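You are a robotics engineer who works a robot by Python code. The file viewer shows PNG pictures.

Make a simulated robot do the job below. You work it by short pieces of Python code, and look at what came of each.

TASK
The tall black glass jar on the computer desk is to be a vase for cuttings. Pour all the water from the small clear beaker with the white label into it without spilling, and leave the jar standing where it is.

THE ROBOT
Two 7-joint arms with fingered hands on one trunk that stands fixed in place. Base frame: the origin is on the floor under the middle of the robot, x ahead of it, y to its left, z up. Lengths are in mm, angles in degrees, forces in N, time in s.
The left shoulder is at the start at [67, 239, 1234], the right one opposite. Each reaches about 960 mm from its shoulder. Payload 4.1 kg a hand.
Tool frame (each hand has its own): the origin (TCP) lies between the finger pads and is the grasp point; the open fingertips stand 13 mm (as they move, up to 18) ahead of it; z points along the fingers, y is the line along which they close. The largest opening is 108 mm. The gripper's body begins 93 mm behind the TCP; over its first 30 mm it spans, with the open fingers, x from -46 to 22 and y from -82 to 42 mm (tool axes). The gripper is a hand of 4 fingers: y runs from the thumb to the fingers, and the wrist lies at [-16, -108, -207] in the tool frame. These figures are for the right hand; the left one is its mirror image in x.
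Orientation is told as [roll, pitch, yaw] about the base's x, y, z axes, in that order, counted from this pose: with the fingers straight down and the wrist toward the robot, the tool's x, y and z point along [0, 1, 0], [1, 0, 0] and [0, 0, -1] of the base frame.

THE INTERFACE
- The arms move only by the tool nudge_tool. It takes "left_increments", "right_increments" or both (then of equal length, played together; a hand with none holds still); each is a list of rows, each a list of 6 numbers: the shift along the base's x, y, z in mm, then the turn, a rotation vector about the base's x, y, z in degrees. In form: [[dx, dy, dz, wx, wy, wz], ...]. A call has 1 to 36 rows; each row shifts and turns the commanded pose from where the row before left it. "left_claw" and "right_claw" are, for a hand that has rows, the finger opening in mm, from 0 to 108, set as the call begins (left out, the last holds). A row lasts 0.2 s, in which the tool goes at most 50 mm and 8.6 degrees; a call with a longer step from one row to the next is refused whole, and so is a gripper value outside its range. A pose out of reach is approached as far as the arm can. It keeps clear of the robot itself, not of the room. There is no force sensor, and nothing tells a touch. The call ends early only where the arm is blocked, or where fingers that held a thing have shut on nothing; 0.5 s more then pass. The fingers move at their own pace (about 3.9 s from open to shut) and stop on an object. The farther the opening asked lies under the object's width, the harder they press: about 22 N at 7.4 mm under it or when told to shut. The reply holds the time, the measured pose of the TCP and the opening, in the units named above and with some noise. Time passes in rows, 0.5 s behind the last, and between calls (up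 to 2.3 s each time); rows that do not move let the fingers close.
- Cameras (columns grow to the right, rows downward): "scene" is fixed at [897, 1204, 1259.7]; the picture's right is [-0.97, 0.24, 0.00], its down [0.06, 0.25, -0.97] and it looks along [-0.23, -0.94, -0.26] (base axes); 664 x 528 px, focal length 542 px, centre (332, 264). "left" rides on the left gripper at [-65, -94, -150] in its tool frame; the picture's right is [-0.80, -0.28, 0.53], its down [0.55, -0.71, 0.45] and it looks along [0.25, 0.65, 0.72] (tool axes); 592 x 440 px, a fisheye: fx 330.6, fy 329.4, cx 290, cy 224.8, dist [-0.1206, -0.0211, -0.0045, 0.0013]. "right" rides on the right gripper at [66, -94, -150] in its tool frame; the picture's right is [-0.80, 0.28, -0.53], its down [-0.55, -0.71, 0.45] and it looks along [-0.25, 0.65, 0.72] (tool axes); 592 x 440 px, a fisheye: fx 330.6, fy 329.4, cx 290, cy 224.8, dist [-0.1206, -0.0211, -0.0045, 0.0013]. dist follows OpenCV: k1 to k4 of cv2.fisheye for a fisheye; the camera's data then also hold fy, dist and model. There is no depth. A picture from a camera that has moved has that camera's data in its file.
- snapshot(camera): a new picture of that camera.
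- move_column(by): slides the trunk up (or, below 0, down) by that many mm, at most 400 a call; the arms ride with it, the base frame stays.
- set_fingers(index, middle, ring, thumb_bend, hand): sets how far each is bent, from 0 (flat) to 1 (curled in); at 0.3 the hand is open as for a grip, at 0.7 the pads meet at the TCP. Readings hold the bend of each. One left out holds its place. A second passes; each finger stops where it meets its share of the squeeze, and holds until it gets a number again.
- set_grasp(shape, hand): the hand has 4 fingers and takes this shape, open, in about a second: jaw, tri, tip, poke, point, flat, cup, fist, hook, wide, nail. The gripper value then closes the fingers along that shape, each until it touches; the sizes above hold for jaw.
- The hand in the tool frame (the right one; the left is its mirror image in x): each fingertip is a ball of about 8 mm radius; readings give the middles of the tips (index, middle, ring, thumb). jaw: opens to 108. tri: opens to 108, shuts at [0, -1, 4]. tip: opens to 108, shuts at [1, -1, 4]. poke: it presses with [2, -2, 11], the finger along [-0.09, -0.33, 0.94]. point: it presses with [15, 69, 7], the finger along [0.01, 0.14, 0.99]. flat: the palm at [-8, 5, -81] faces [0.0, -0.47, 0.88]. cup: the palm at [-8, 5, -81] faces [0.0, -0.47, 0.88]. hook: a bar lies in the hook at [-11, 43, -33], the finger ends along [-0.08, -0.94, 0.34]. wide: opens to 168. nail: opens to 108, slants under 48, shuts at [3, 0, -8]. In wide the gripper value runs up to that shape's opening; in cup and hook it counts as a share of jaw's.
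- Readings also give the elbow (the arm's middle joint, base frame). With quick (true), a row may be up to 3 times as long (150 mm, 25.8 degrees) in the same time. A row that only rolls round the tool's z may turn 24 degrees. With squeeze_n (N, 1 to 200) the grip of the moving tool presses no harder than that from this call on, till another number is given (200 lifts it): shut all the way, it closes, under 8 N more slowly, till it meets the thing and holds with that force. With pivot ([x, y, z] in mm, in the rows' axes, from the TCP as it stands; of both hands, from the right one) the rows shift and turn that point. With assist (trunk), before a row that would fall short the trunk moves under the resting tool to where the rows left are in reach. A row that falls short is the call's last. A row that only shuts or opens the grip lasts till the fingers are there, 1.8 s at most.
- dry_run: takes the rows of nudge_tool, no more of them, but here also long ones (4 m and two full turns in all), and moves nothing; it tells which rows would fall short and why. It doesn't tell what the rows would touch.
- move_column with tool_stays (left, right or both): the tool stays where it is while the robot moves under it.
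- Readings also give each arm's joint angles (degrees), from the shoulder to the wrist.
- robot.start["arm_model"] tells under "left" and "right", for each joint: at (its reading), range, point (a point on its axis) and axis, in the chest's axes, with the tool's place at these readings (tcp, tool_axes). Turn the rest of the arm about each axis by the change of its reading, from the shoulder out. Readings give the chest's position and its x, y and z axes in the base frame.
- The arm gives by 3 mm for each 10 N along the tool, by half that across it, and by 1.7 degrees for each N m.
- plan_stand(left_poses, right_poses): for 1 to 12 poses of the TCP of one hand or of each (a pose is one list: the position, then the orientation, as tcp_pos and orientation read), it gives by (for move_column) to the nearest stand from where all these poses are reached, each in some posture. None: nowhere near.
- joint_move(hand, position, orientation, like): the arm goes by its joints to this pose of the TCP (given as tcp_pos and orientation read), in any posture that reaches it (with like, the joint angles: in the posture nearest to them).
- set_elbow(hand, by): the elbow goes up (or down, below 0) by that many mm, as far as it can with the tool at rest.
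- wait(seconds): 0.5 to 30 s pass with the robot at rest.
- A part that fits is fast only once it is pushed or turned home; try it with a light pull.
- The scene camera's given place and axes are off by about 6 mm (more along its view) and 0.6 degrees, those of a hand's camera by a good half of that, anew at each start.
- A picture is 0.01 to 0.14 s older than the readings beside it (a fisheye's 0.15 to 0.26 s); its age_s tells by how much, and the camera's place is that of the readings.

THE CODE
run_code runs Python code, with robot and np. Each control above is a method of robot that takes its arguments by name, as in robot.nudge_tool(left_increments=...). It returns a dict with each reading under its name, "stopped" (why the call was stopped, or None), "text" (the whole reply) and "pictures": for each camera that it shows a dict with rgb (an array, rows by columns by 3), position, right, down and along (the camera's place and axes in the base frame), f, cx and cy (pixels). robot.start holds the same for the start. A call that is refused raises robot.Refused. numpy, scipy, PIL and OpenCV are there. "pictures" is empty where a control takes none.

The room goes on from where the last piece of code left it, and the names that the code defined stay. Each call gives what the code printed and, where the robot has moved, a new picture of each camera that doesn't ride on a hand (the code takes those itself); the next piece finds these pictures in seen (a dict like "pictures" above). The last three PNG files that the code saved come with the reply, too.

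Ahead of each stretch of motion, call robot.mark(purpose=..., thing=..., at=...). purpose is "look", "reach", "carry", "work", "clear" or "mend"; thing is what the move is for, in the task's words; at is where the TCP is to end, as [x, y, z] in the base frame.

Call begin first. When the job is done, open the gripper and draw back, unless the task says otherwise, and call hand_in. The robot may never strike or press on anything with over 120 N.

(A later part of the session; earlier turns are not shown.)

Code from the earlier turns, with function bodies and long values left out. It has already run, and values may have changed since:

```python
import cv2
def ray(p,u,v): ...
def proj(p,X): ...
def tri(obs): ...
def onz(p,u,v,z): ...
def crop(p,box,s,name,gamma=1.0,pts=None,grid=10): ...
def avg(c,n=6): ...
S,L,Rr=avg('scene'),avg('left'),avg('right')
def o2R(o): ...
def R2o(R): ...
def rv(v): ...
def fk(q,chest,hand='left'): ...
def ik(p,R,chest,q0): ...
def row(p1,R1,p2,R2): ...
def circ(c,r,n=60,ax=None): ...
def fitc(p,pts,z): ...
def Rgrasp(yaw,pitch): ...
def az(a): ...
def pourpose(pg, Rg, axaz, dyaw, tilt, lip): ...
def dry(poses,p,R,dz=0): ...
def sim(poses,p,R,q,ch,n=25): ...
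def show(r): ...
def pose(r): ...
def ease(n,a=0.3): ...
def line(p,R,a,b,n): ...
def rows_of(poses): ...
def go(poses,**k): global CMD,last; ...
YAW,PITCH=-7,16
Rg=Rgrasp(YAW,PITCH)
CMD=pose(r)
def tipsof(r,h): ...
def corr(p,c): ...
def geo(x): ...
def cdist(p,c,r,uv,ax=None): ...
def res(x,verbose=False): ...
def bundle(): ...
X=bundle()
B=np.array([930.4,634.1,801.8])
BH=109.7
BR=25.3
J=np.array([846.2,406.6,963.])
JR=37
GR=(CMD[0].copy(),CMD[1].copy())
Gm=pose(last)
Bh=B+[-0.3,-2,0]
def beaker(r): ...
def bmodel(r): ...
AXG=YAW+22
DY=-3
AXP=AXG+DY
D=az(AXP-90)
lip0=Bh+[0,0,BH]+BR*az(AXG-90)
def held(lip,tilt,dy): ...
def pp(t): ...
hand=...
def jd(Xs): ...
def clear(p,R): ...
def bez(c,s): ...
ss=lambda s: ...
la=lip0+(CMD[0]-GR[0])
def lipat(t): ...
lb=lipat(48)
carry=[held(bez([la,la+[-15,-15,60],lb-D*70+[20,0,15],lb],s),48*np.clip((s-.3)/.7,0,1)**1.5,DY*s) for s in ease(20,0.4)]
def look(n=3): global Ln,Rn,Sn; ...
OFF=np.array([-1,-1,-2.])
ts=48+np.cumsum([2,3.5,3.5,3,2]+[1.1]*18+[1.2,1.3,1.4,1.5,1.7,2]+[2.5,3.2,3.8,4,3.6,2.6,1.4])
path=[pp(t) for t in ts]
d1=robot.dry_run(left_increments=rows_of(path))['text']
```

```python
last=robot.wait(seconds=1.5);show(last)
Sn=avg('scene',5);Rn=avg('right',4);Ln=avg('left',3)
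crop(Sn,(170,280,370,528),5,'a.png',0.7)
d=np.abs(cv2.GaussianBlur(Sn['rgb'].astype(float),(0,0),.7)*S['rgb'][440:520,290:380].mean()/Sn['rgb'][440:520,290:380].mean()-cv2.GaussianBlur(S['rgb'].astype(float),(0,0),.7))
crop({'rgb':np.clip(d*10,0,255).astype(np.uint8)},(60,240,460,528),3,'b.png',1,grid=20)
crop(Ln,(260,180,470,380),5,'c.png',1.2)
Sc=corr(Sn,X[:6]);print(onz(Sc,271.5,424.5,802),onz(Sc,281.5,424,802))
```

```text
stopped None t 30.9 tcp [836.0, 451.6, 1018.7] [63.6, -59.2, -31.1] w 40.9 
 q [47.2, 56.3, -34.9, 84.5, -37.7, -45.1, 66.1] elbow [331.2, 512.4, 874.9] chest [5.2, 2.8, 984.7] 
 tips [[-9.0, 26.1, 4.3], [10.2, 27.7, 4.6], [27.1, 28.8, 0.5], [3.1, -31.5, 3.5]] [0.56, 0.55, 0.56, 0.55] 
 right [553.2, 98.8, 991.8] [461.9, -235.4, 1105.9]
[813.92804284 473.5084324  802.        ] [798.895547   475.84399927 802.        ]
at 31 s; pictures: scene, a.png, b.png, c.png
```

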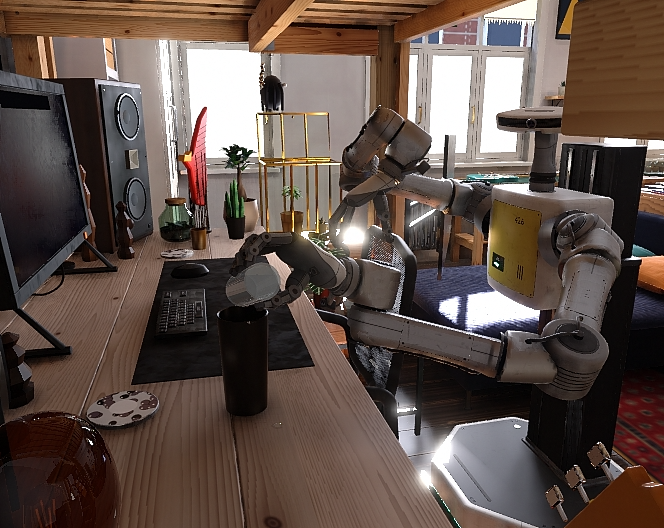

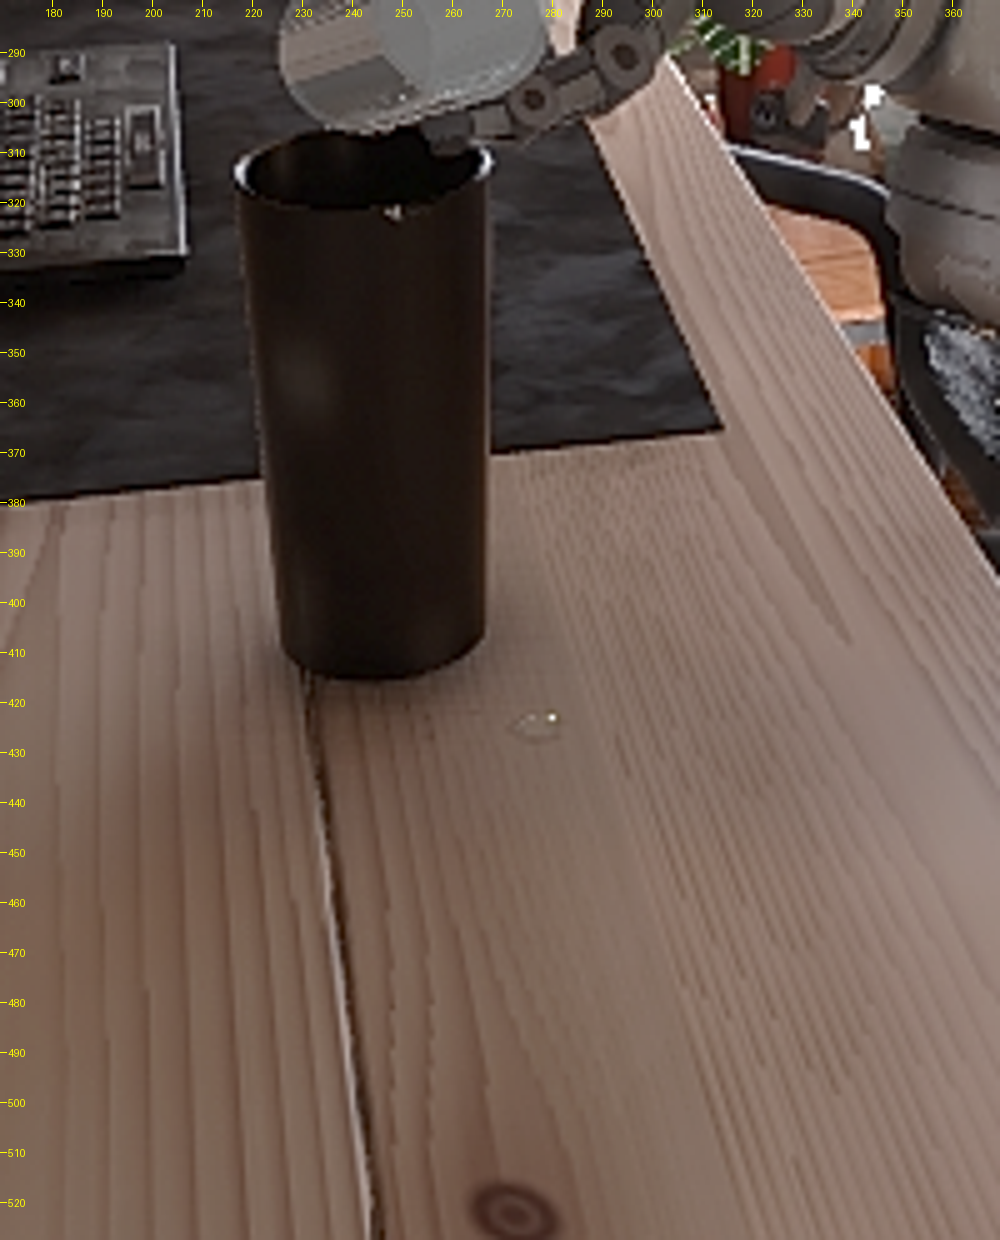

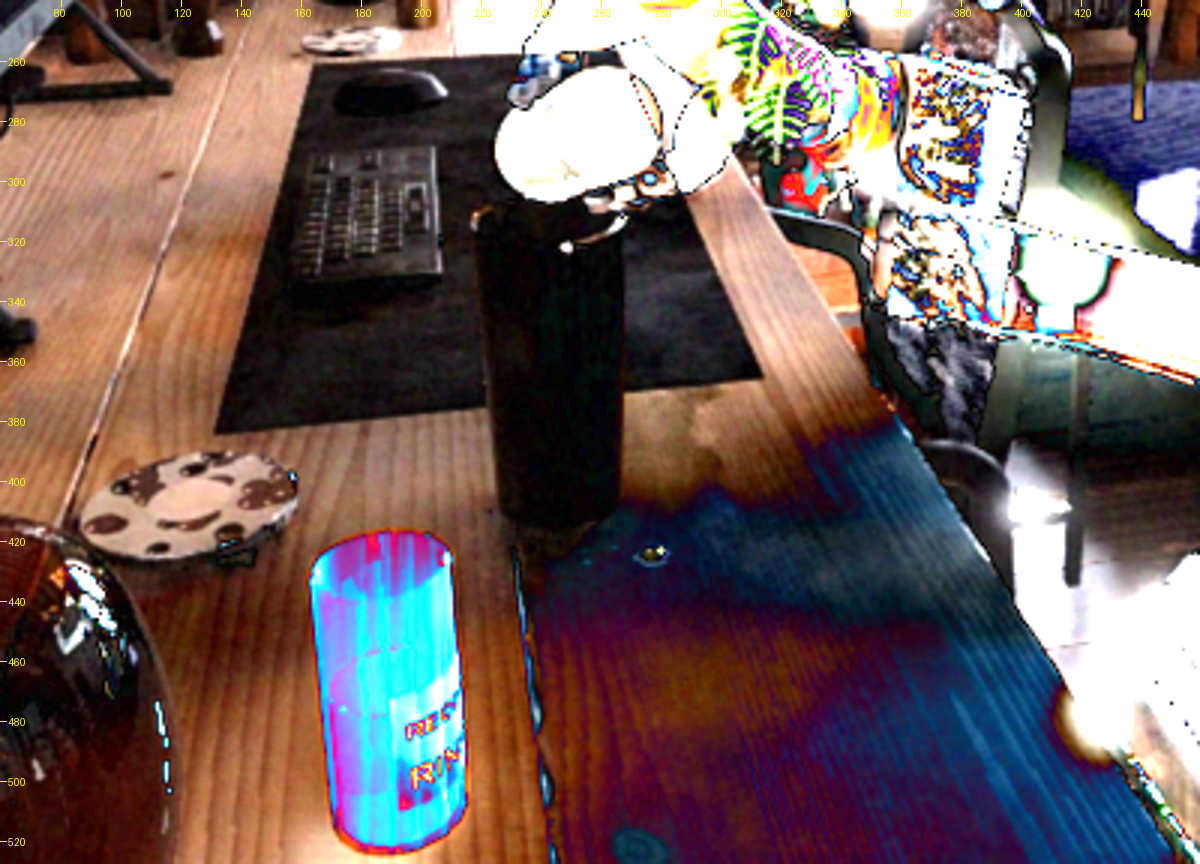

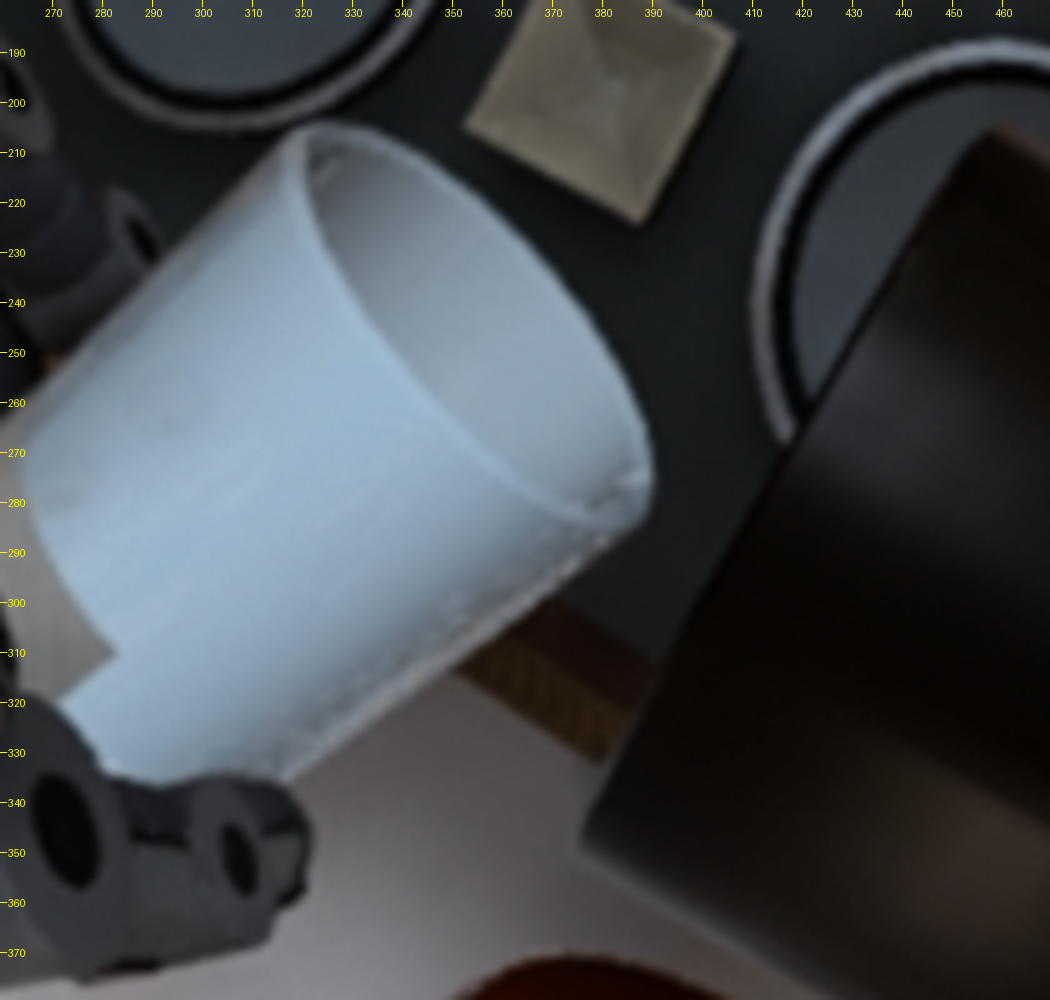

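```python
dense=[held(lipat(t)+[0,0,6*ss((112-t)/30)]-D*10*np.clip((75-t)/27,0,1)**2,t,DY) for t in np.linspace(112,48,129)]
lb2=lipat(48)+[0,0,6]-D*10;le=lip0+[0,1,-0.8]
dense+=[held(bez([lb2,lb2-D*60+[10,0,25],le+[-12,-8,120],le],s),48*np.clip((.6-s)/.6,0,1)**1.8,DY*(1-s)) for s in np.linspace(0,1,300)[1:]]
rw=np.array([row(*a,*b) for a,b in zip(dense,dense[1:])])
hz=np.array([p[2] for p,R in dense[1:]])-GR[0][2]
cost=np.hypot(np.linalg.norm(rw[:,:3],axis=1)/np.interp(hz,[0,50],[10,22]),np.linalg.norm(rw[:,3:],axis=1)/7.5)
cs=np.r_[0,np.cumsum(cost)];print(cs[-1])
path=[dense[int(np.argmin(abs(cs-s*cs[-1])))] for s in ease(30,0.2)];path[-1]=dense[-1]
print([clear(*a) for a in path])
rr=np.array(rows_of(path));print(np.linalg.norm(rr[:,:3],axis=1).round(1),np.linalg.norm(rr[:,3:],axis=1).round(1))
d1=robot.dry_run(left_increments=rr.tolist())['text'];print(d1)
if d1.startswith('every') and min(min(clear(*a)) for a in path)>10:
    robot.mark(purpose='carry',thing='empty beaker back to its place on the desk',at=path[-1][0].round().tolist())
    go(path)
    Ln=avg('left',3);Sn=avg('scene',2)
    M=np.r_[circ(B,BR),circ(B+[0,0,BH],BR)]
    crop(Ln,(170,130,440,440),4,'a.png',0.7,pts=proj(corr(Ln,X[6:12]),M))
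    crop(Sn,(100,350,350,528),5,'b.png',0.6,pts=proj(corr(Sn,X[:6]),M))
```

```text
24.2981481891022
[(14, 26), (15, 26), (15, 25), (17, 23), (19, 22), (20, 20), (18, 18), (17, 17), (17, 16), (20, 17), (26, 20), (31, 23), (36, 25), (41, 28), (48, 31), (56, 36), (65, 42), (76, 49), (89, 57), (105, 68), (121, 80), (137, 90), (151, 95), (163, 91), (170, 88), (175, 86), (177, 86), (178, 85), (178, 85), (178, 85)]
[ 1.   2.5  3.8  4.8  5.3  5.2  5.9  4.6  4.5  5.1  6.8  6.4  7.6  8.5
  9.  11.  12.7 14.4 16.9 18.7 19.7 21.1 20.6 20.5 18.8 14.8 10.1  7.
  3.6  1.2] [1.  2.5 4.  5.5 6.5 6.5 7.  7.  6.5 7.  7.  6.4 6.8 6.7 6.1 6.2 5.7 5.
 4.3 3.1 1.3 0.2 0.2 0.2 0.2 0.1 0.1 0.1 0.  0. ]
every row is in reach
left fingertips at the last pose, as now bent (base frame): [[941.0, 661.0, 865.0], [936.0, 662.0, 847.0], [928.0, 663.0, 832.0], [930.0, 604.0, 854.0]]
stopped None t 37.4 tcp [933.0, 634.4, 858.1] [-73.7, 0.0, 82.9] w 40.6 
 q [59.2, 34.6, 4.3, 26.6, -20.3, -20.2, 123.1] elbow [417.9, 392.6, 877.0] chest [5.2, 2.5, 985.0] 
 tips [[-9.0, 26.1, 4.3], [10.2, 27.7, 4.6], [27.1, 28.8, 0.5], [3.1, -31.5, 3.5]] [0.56, 0.55, 0.56, 0.55] 
 right [552.9, 98.5, 992.0] [461.9, -235.4, 1105.9]
 err [ 0.3 -1.   0.9] [ 0.04  0.3  -0.1 ]
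at 38 s; pictures: scene, a.png, b.png
```

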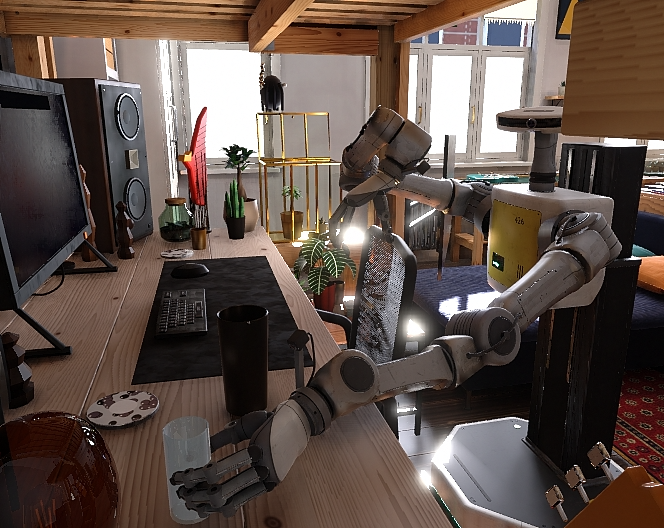

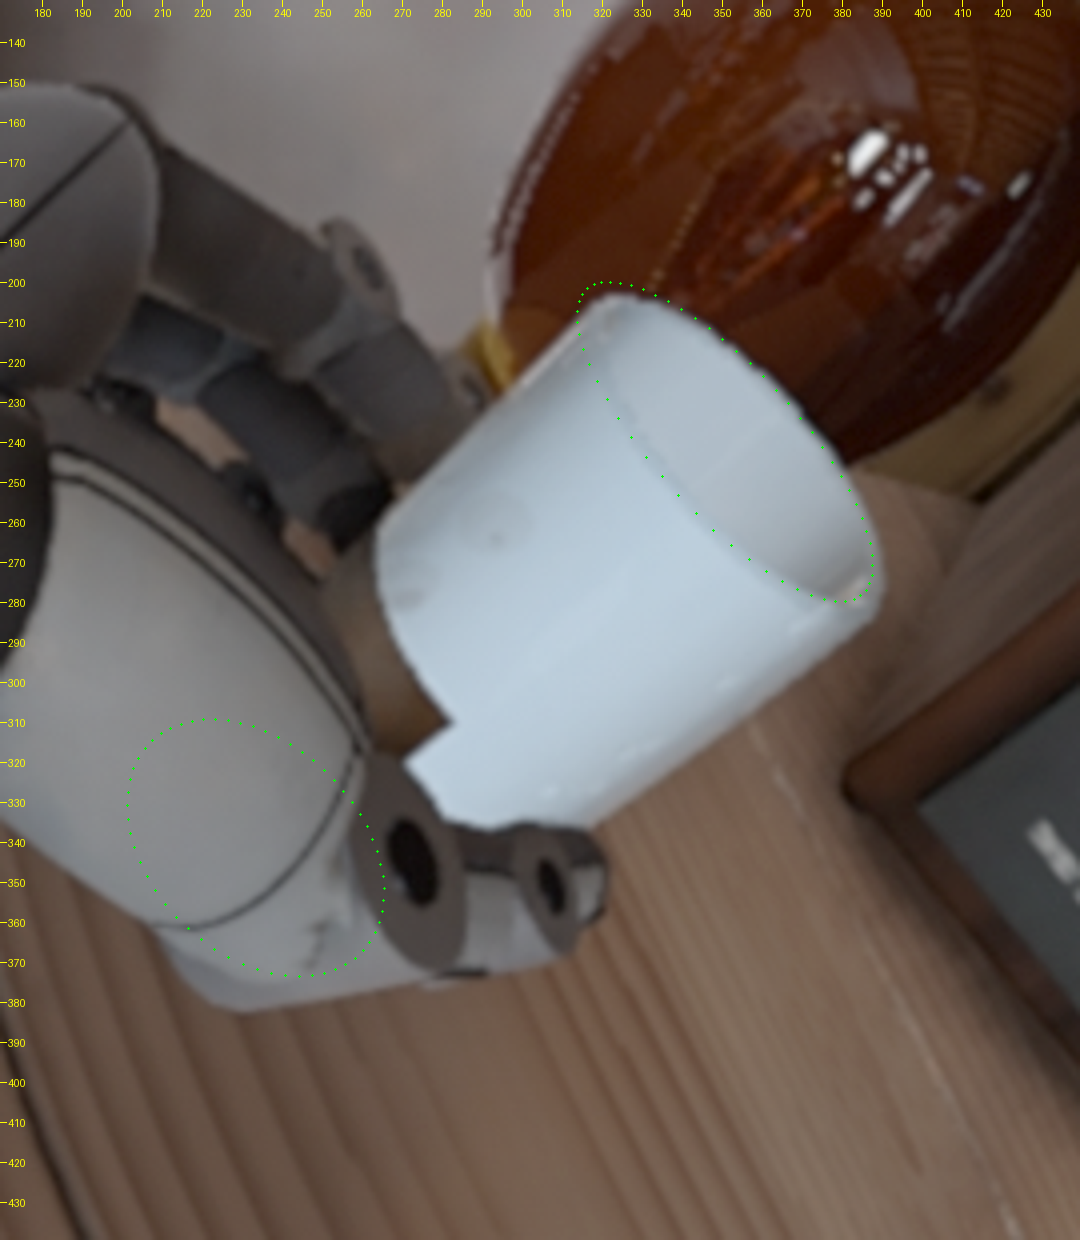

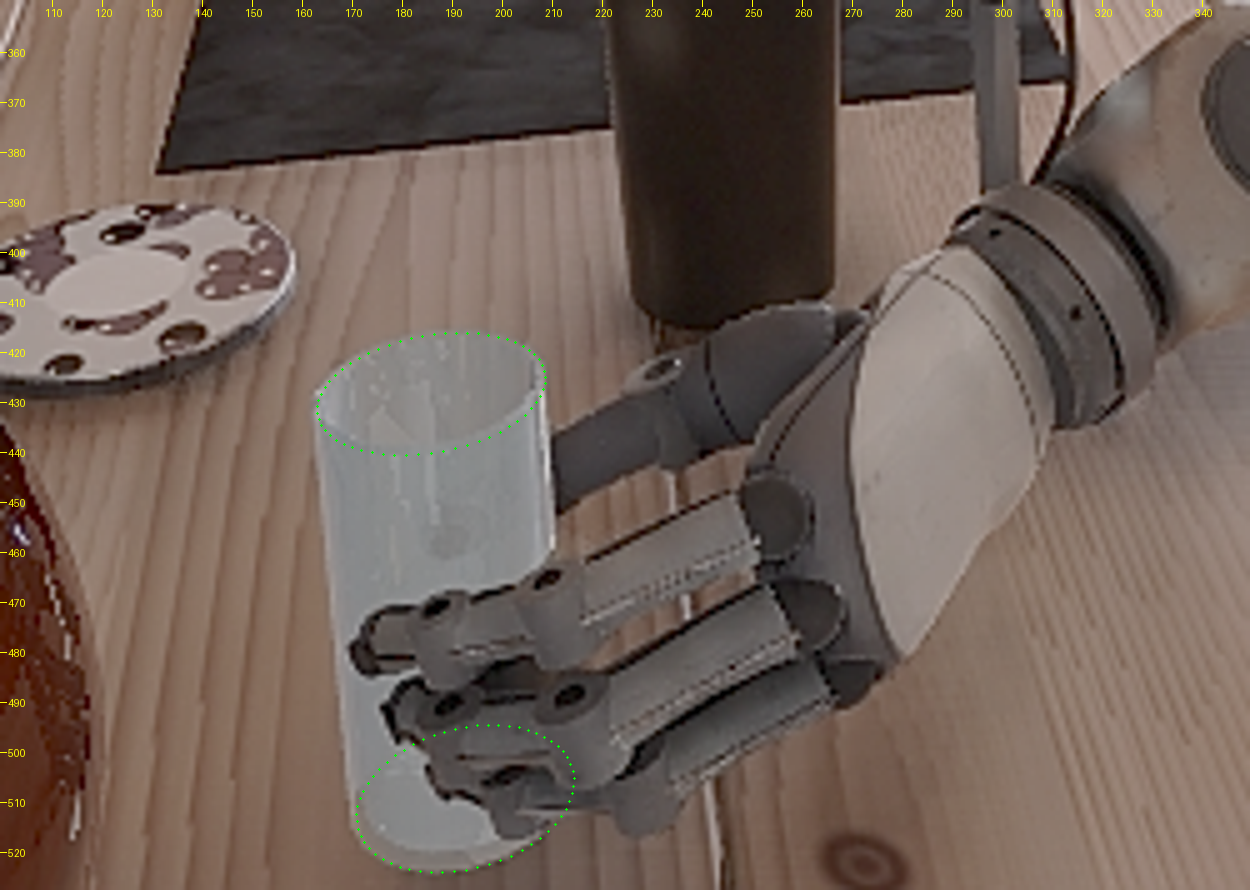

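```python
back=CMD[0]-Rg[:,2]*150+[0,0,15]
robot.mark(purpose='clear',thing='small clear beaker with the white label',at=back.round().tolist())
go([CMD],left_claw=88)
if last['left_width']>75:
    go(line(*CMD,back,Rg,9))
Ln=avg('left',4);Sn=avg('scene',4);Rn=avg('right',4)
M=np.r_[circ(B,BR,20),circ(B+[0,0,BH],BR,20),circ(J,JR,20)]
crop(Ln,(220,200,440,420),5,'a.png',1.0)
crop(Sn,(130,290,330,528),5,'b.png',0.6)
crop(Rn,(20,0,280,200),5,'c.png',0.7)
```

```text
stopped None t 40.1 tcp [932.0, 635.4, 856.9] [-73.6, -0.1, 82.9] w 89.3 
 q [58.4, 34.5, 4.4, 28.5, -19.4, -21.3, 122.1] elbow [416.2, 394.5, 871.8] chest [5.5, 2.9, 985.0] 
 tips [[-8.1, 51.2, 5.1], [9.7, 51.0, 4.3], [28.0, 52.4, -0.3], [5.5, -51.6, 2.3]] [0.38, 0.38, 0.37, 0.37] 
 right [553.1, 98.8, 991.9] [461.9, -235.4, 1105.9]
 err [-0.7 -0.  -0.3] [ 0.15  0.38 -0.1 ]
stopped None t 42.8 tcp [789.5, 652.2, 913.3] [-73.6, -0.1, 82.9] w 89.4 
 q [33.5, 42.8, 8.4, 80.9, 1.9, -50.9, 111.1] elbow [295.7, 482.2, 780.1] chest [5.0, 3.1, 985.1] 
 tips [[-8.1, 51.2, 5.1], [9.7, 51.0, 4.3], [28.0, 52.4, -0.3], [5.5, -51.6, 2.3]] [0.38, 0.38, 0.37, 0.37] 
 right [553.2, 98.8, 991.8] [461.9, -235.4, 1105.9]
 err [-0.1 -0.8 -0.2] [ 0.15  0.38 -0.1 ]
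at 43 s; pictures: scene, a.png, b.png, c.png
```

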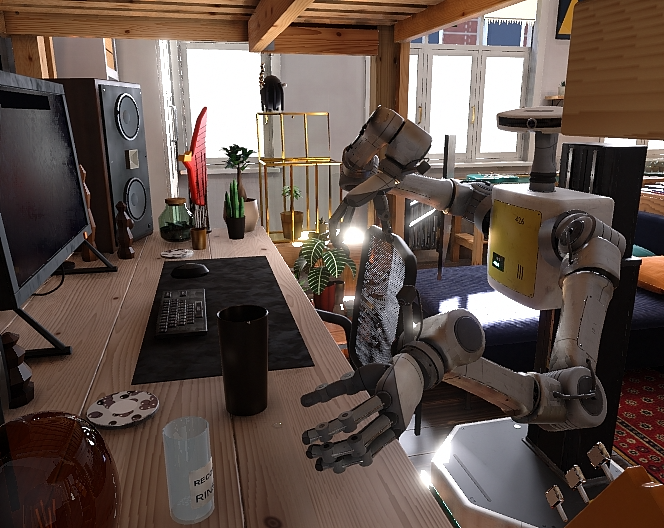

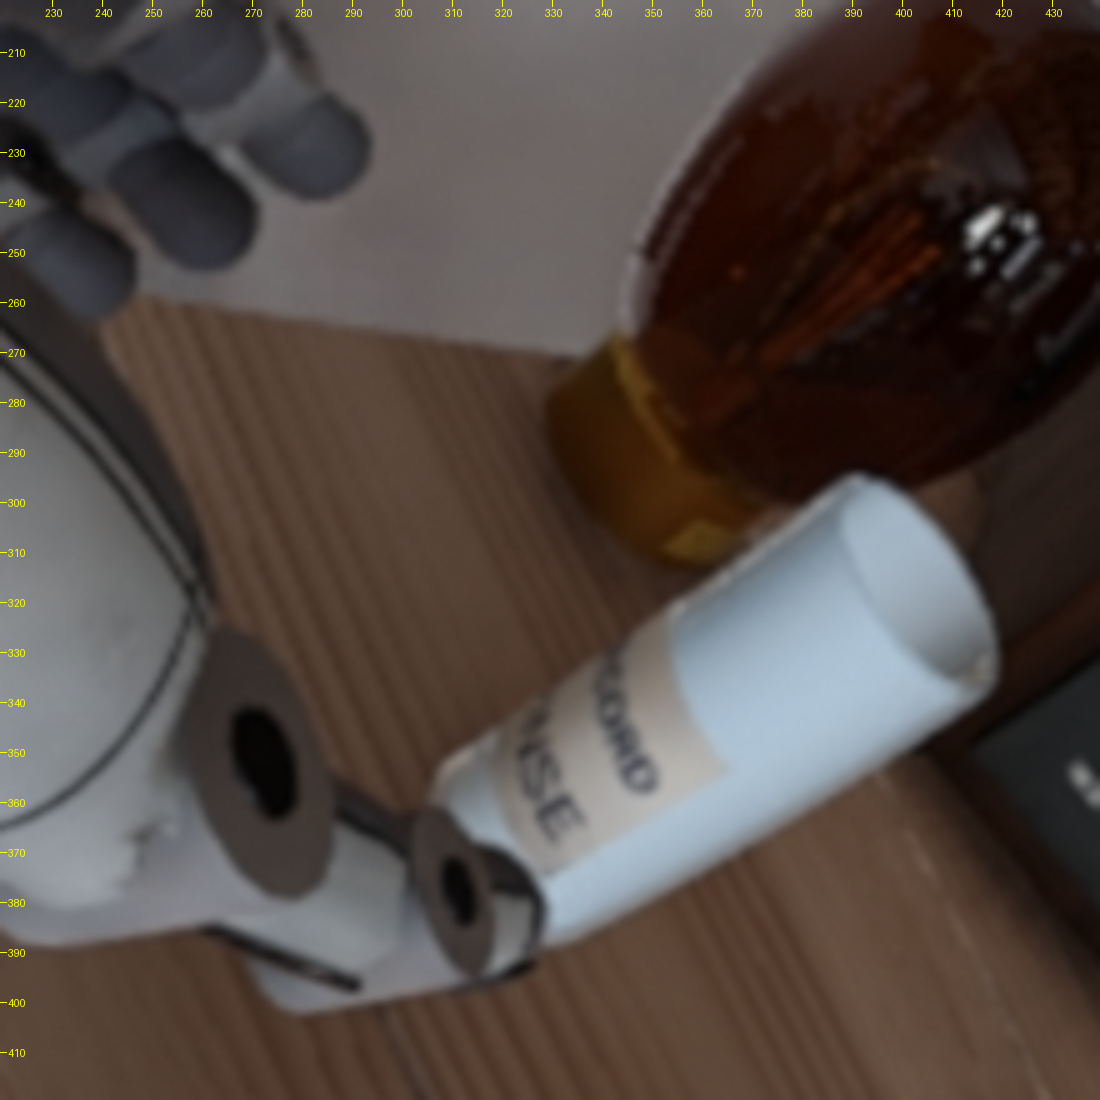

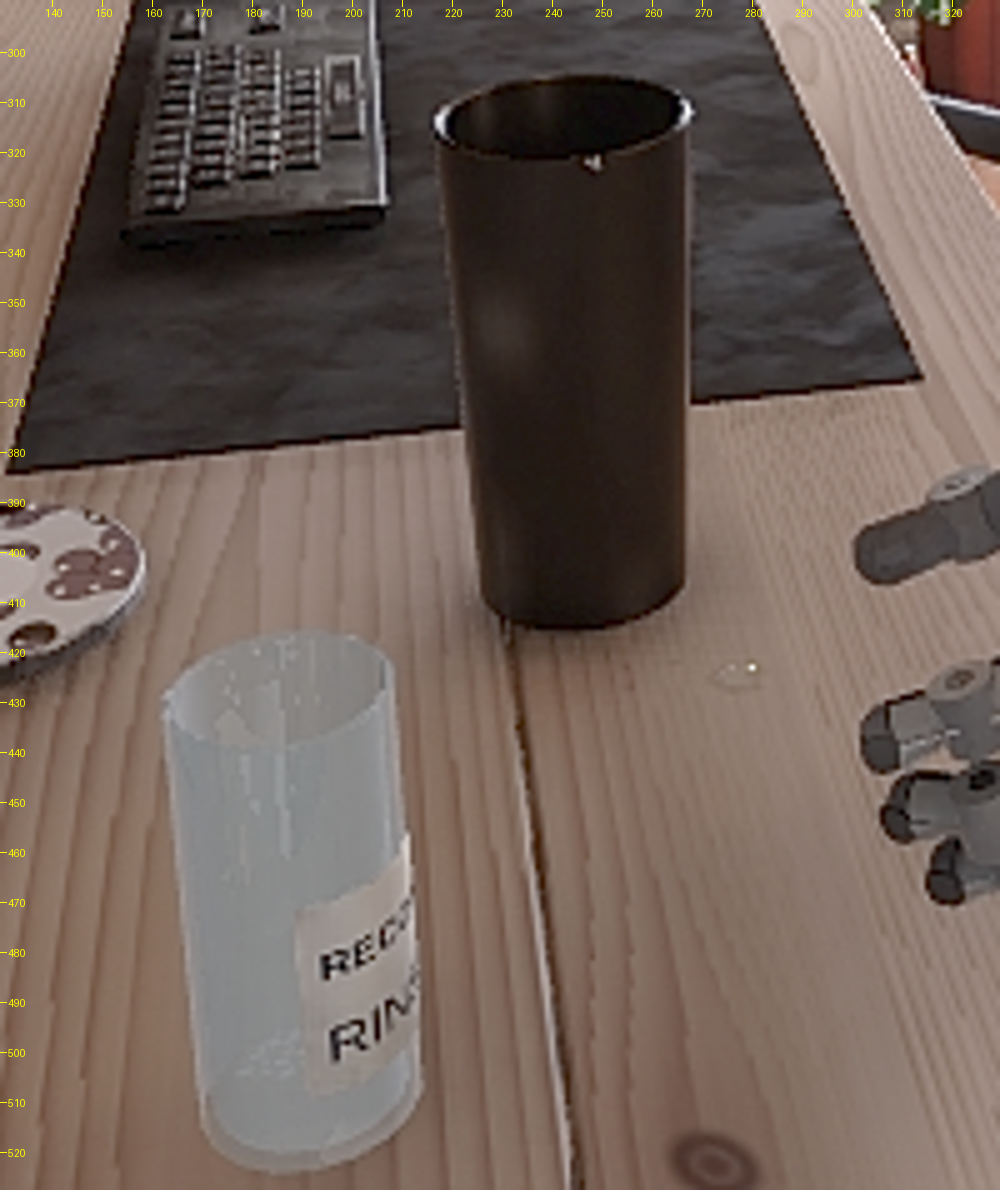

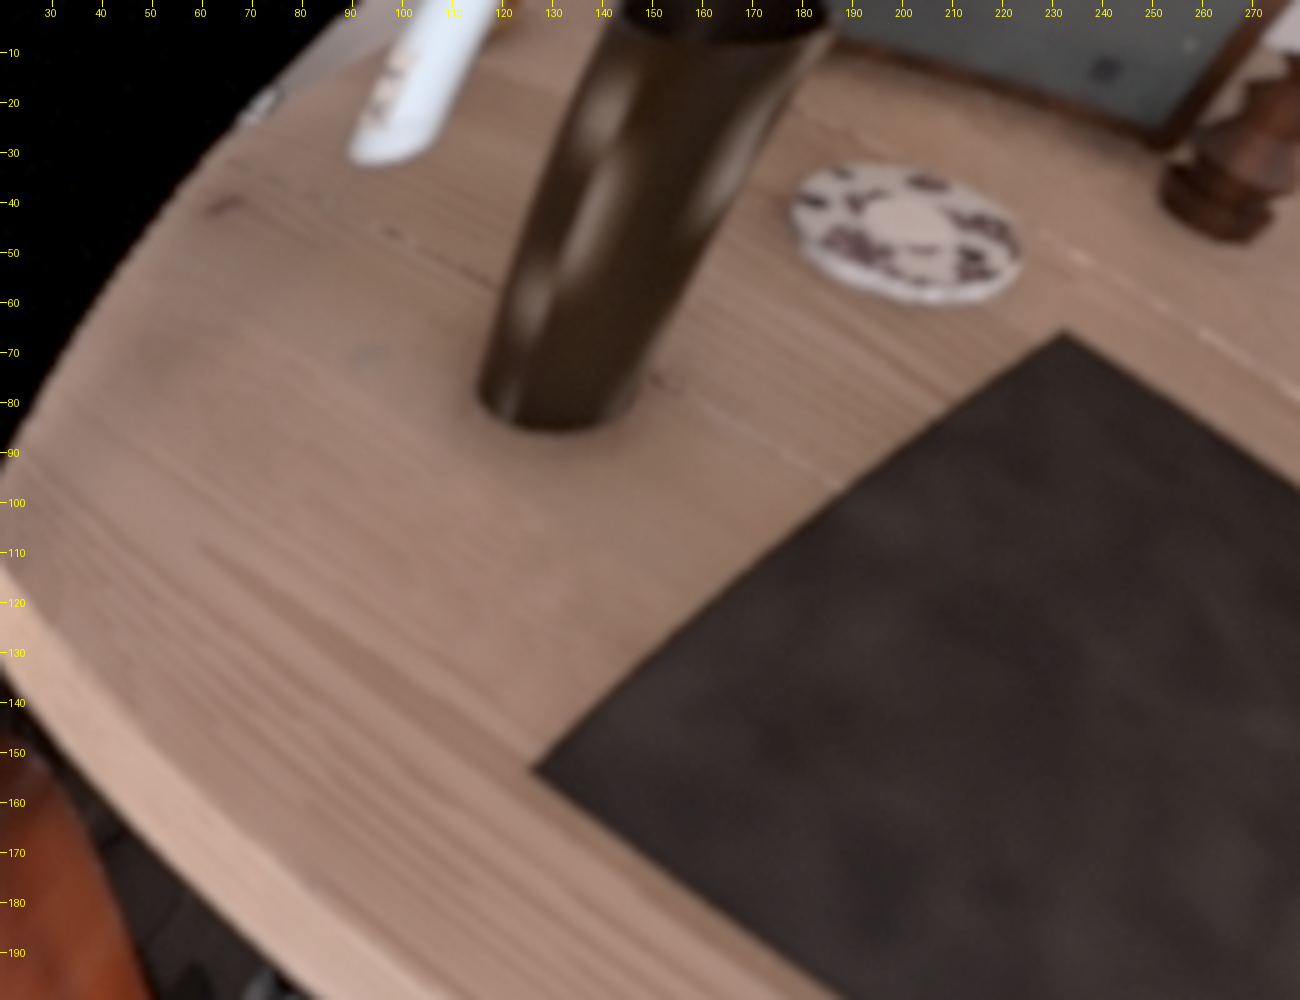

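Request:
hand_in()

```text
Handed in.
```

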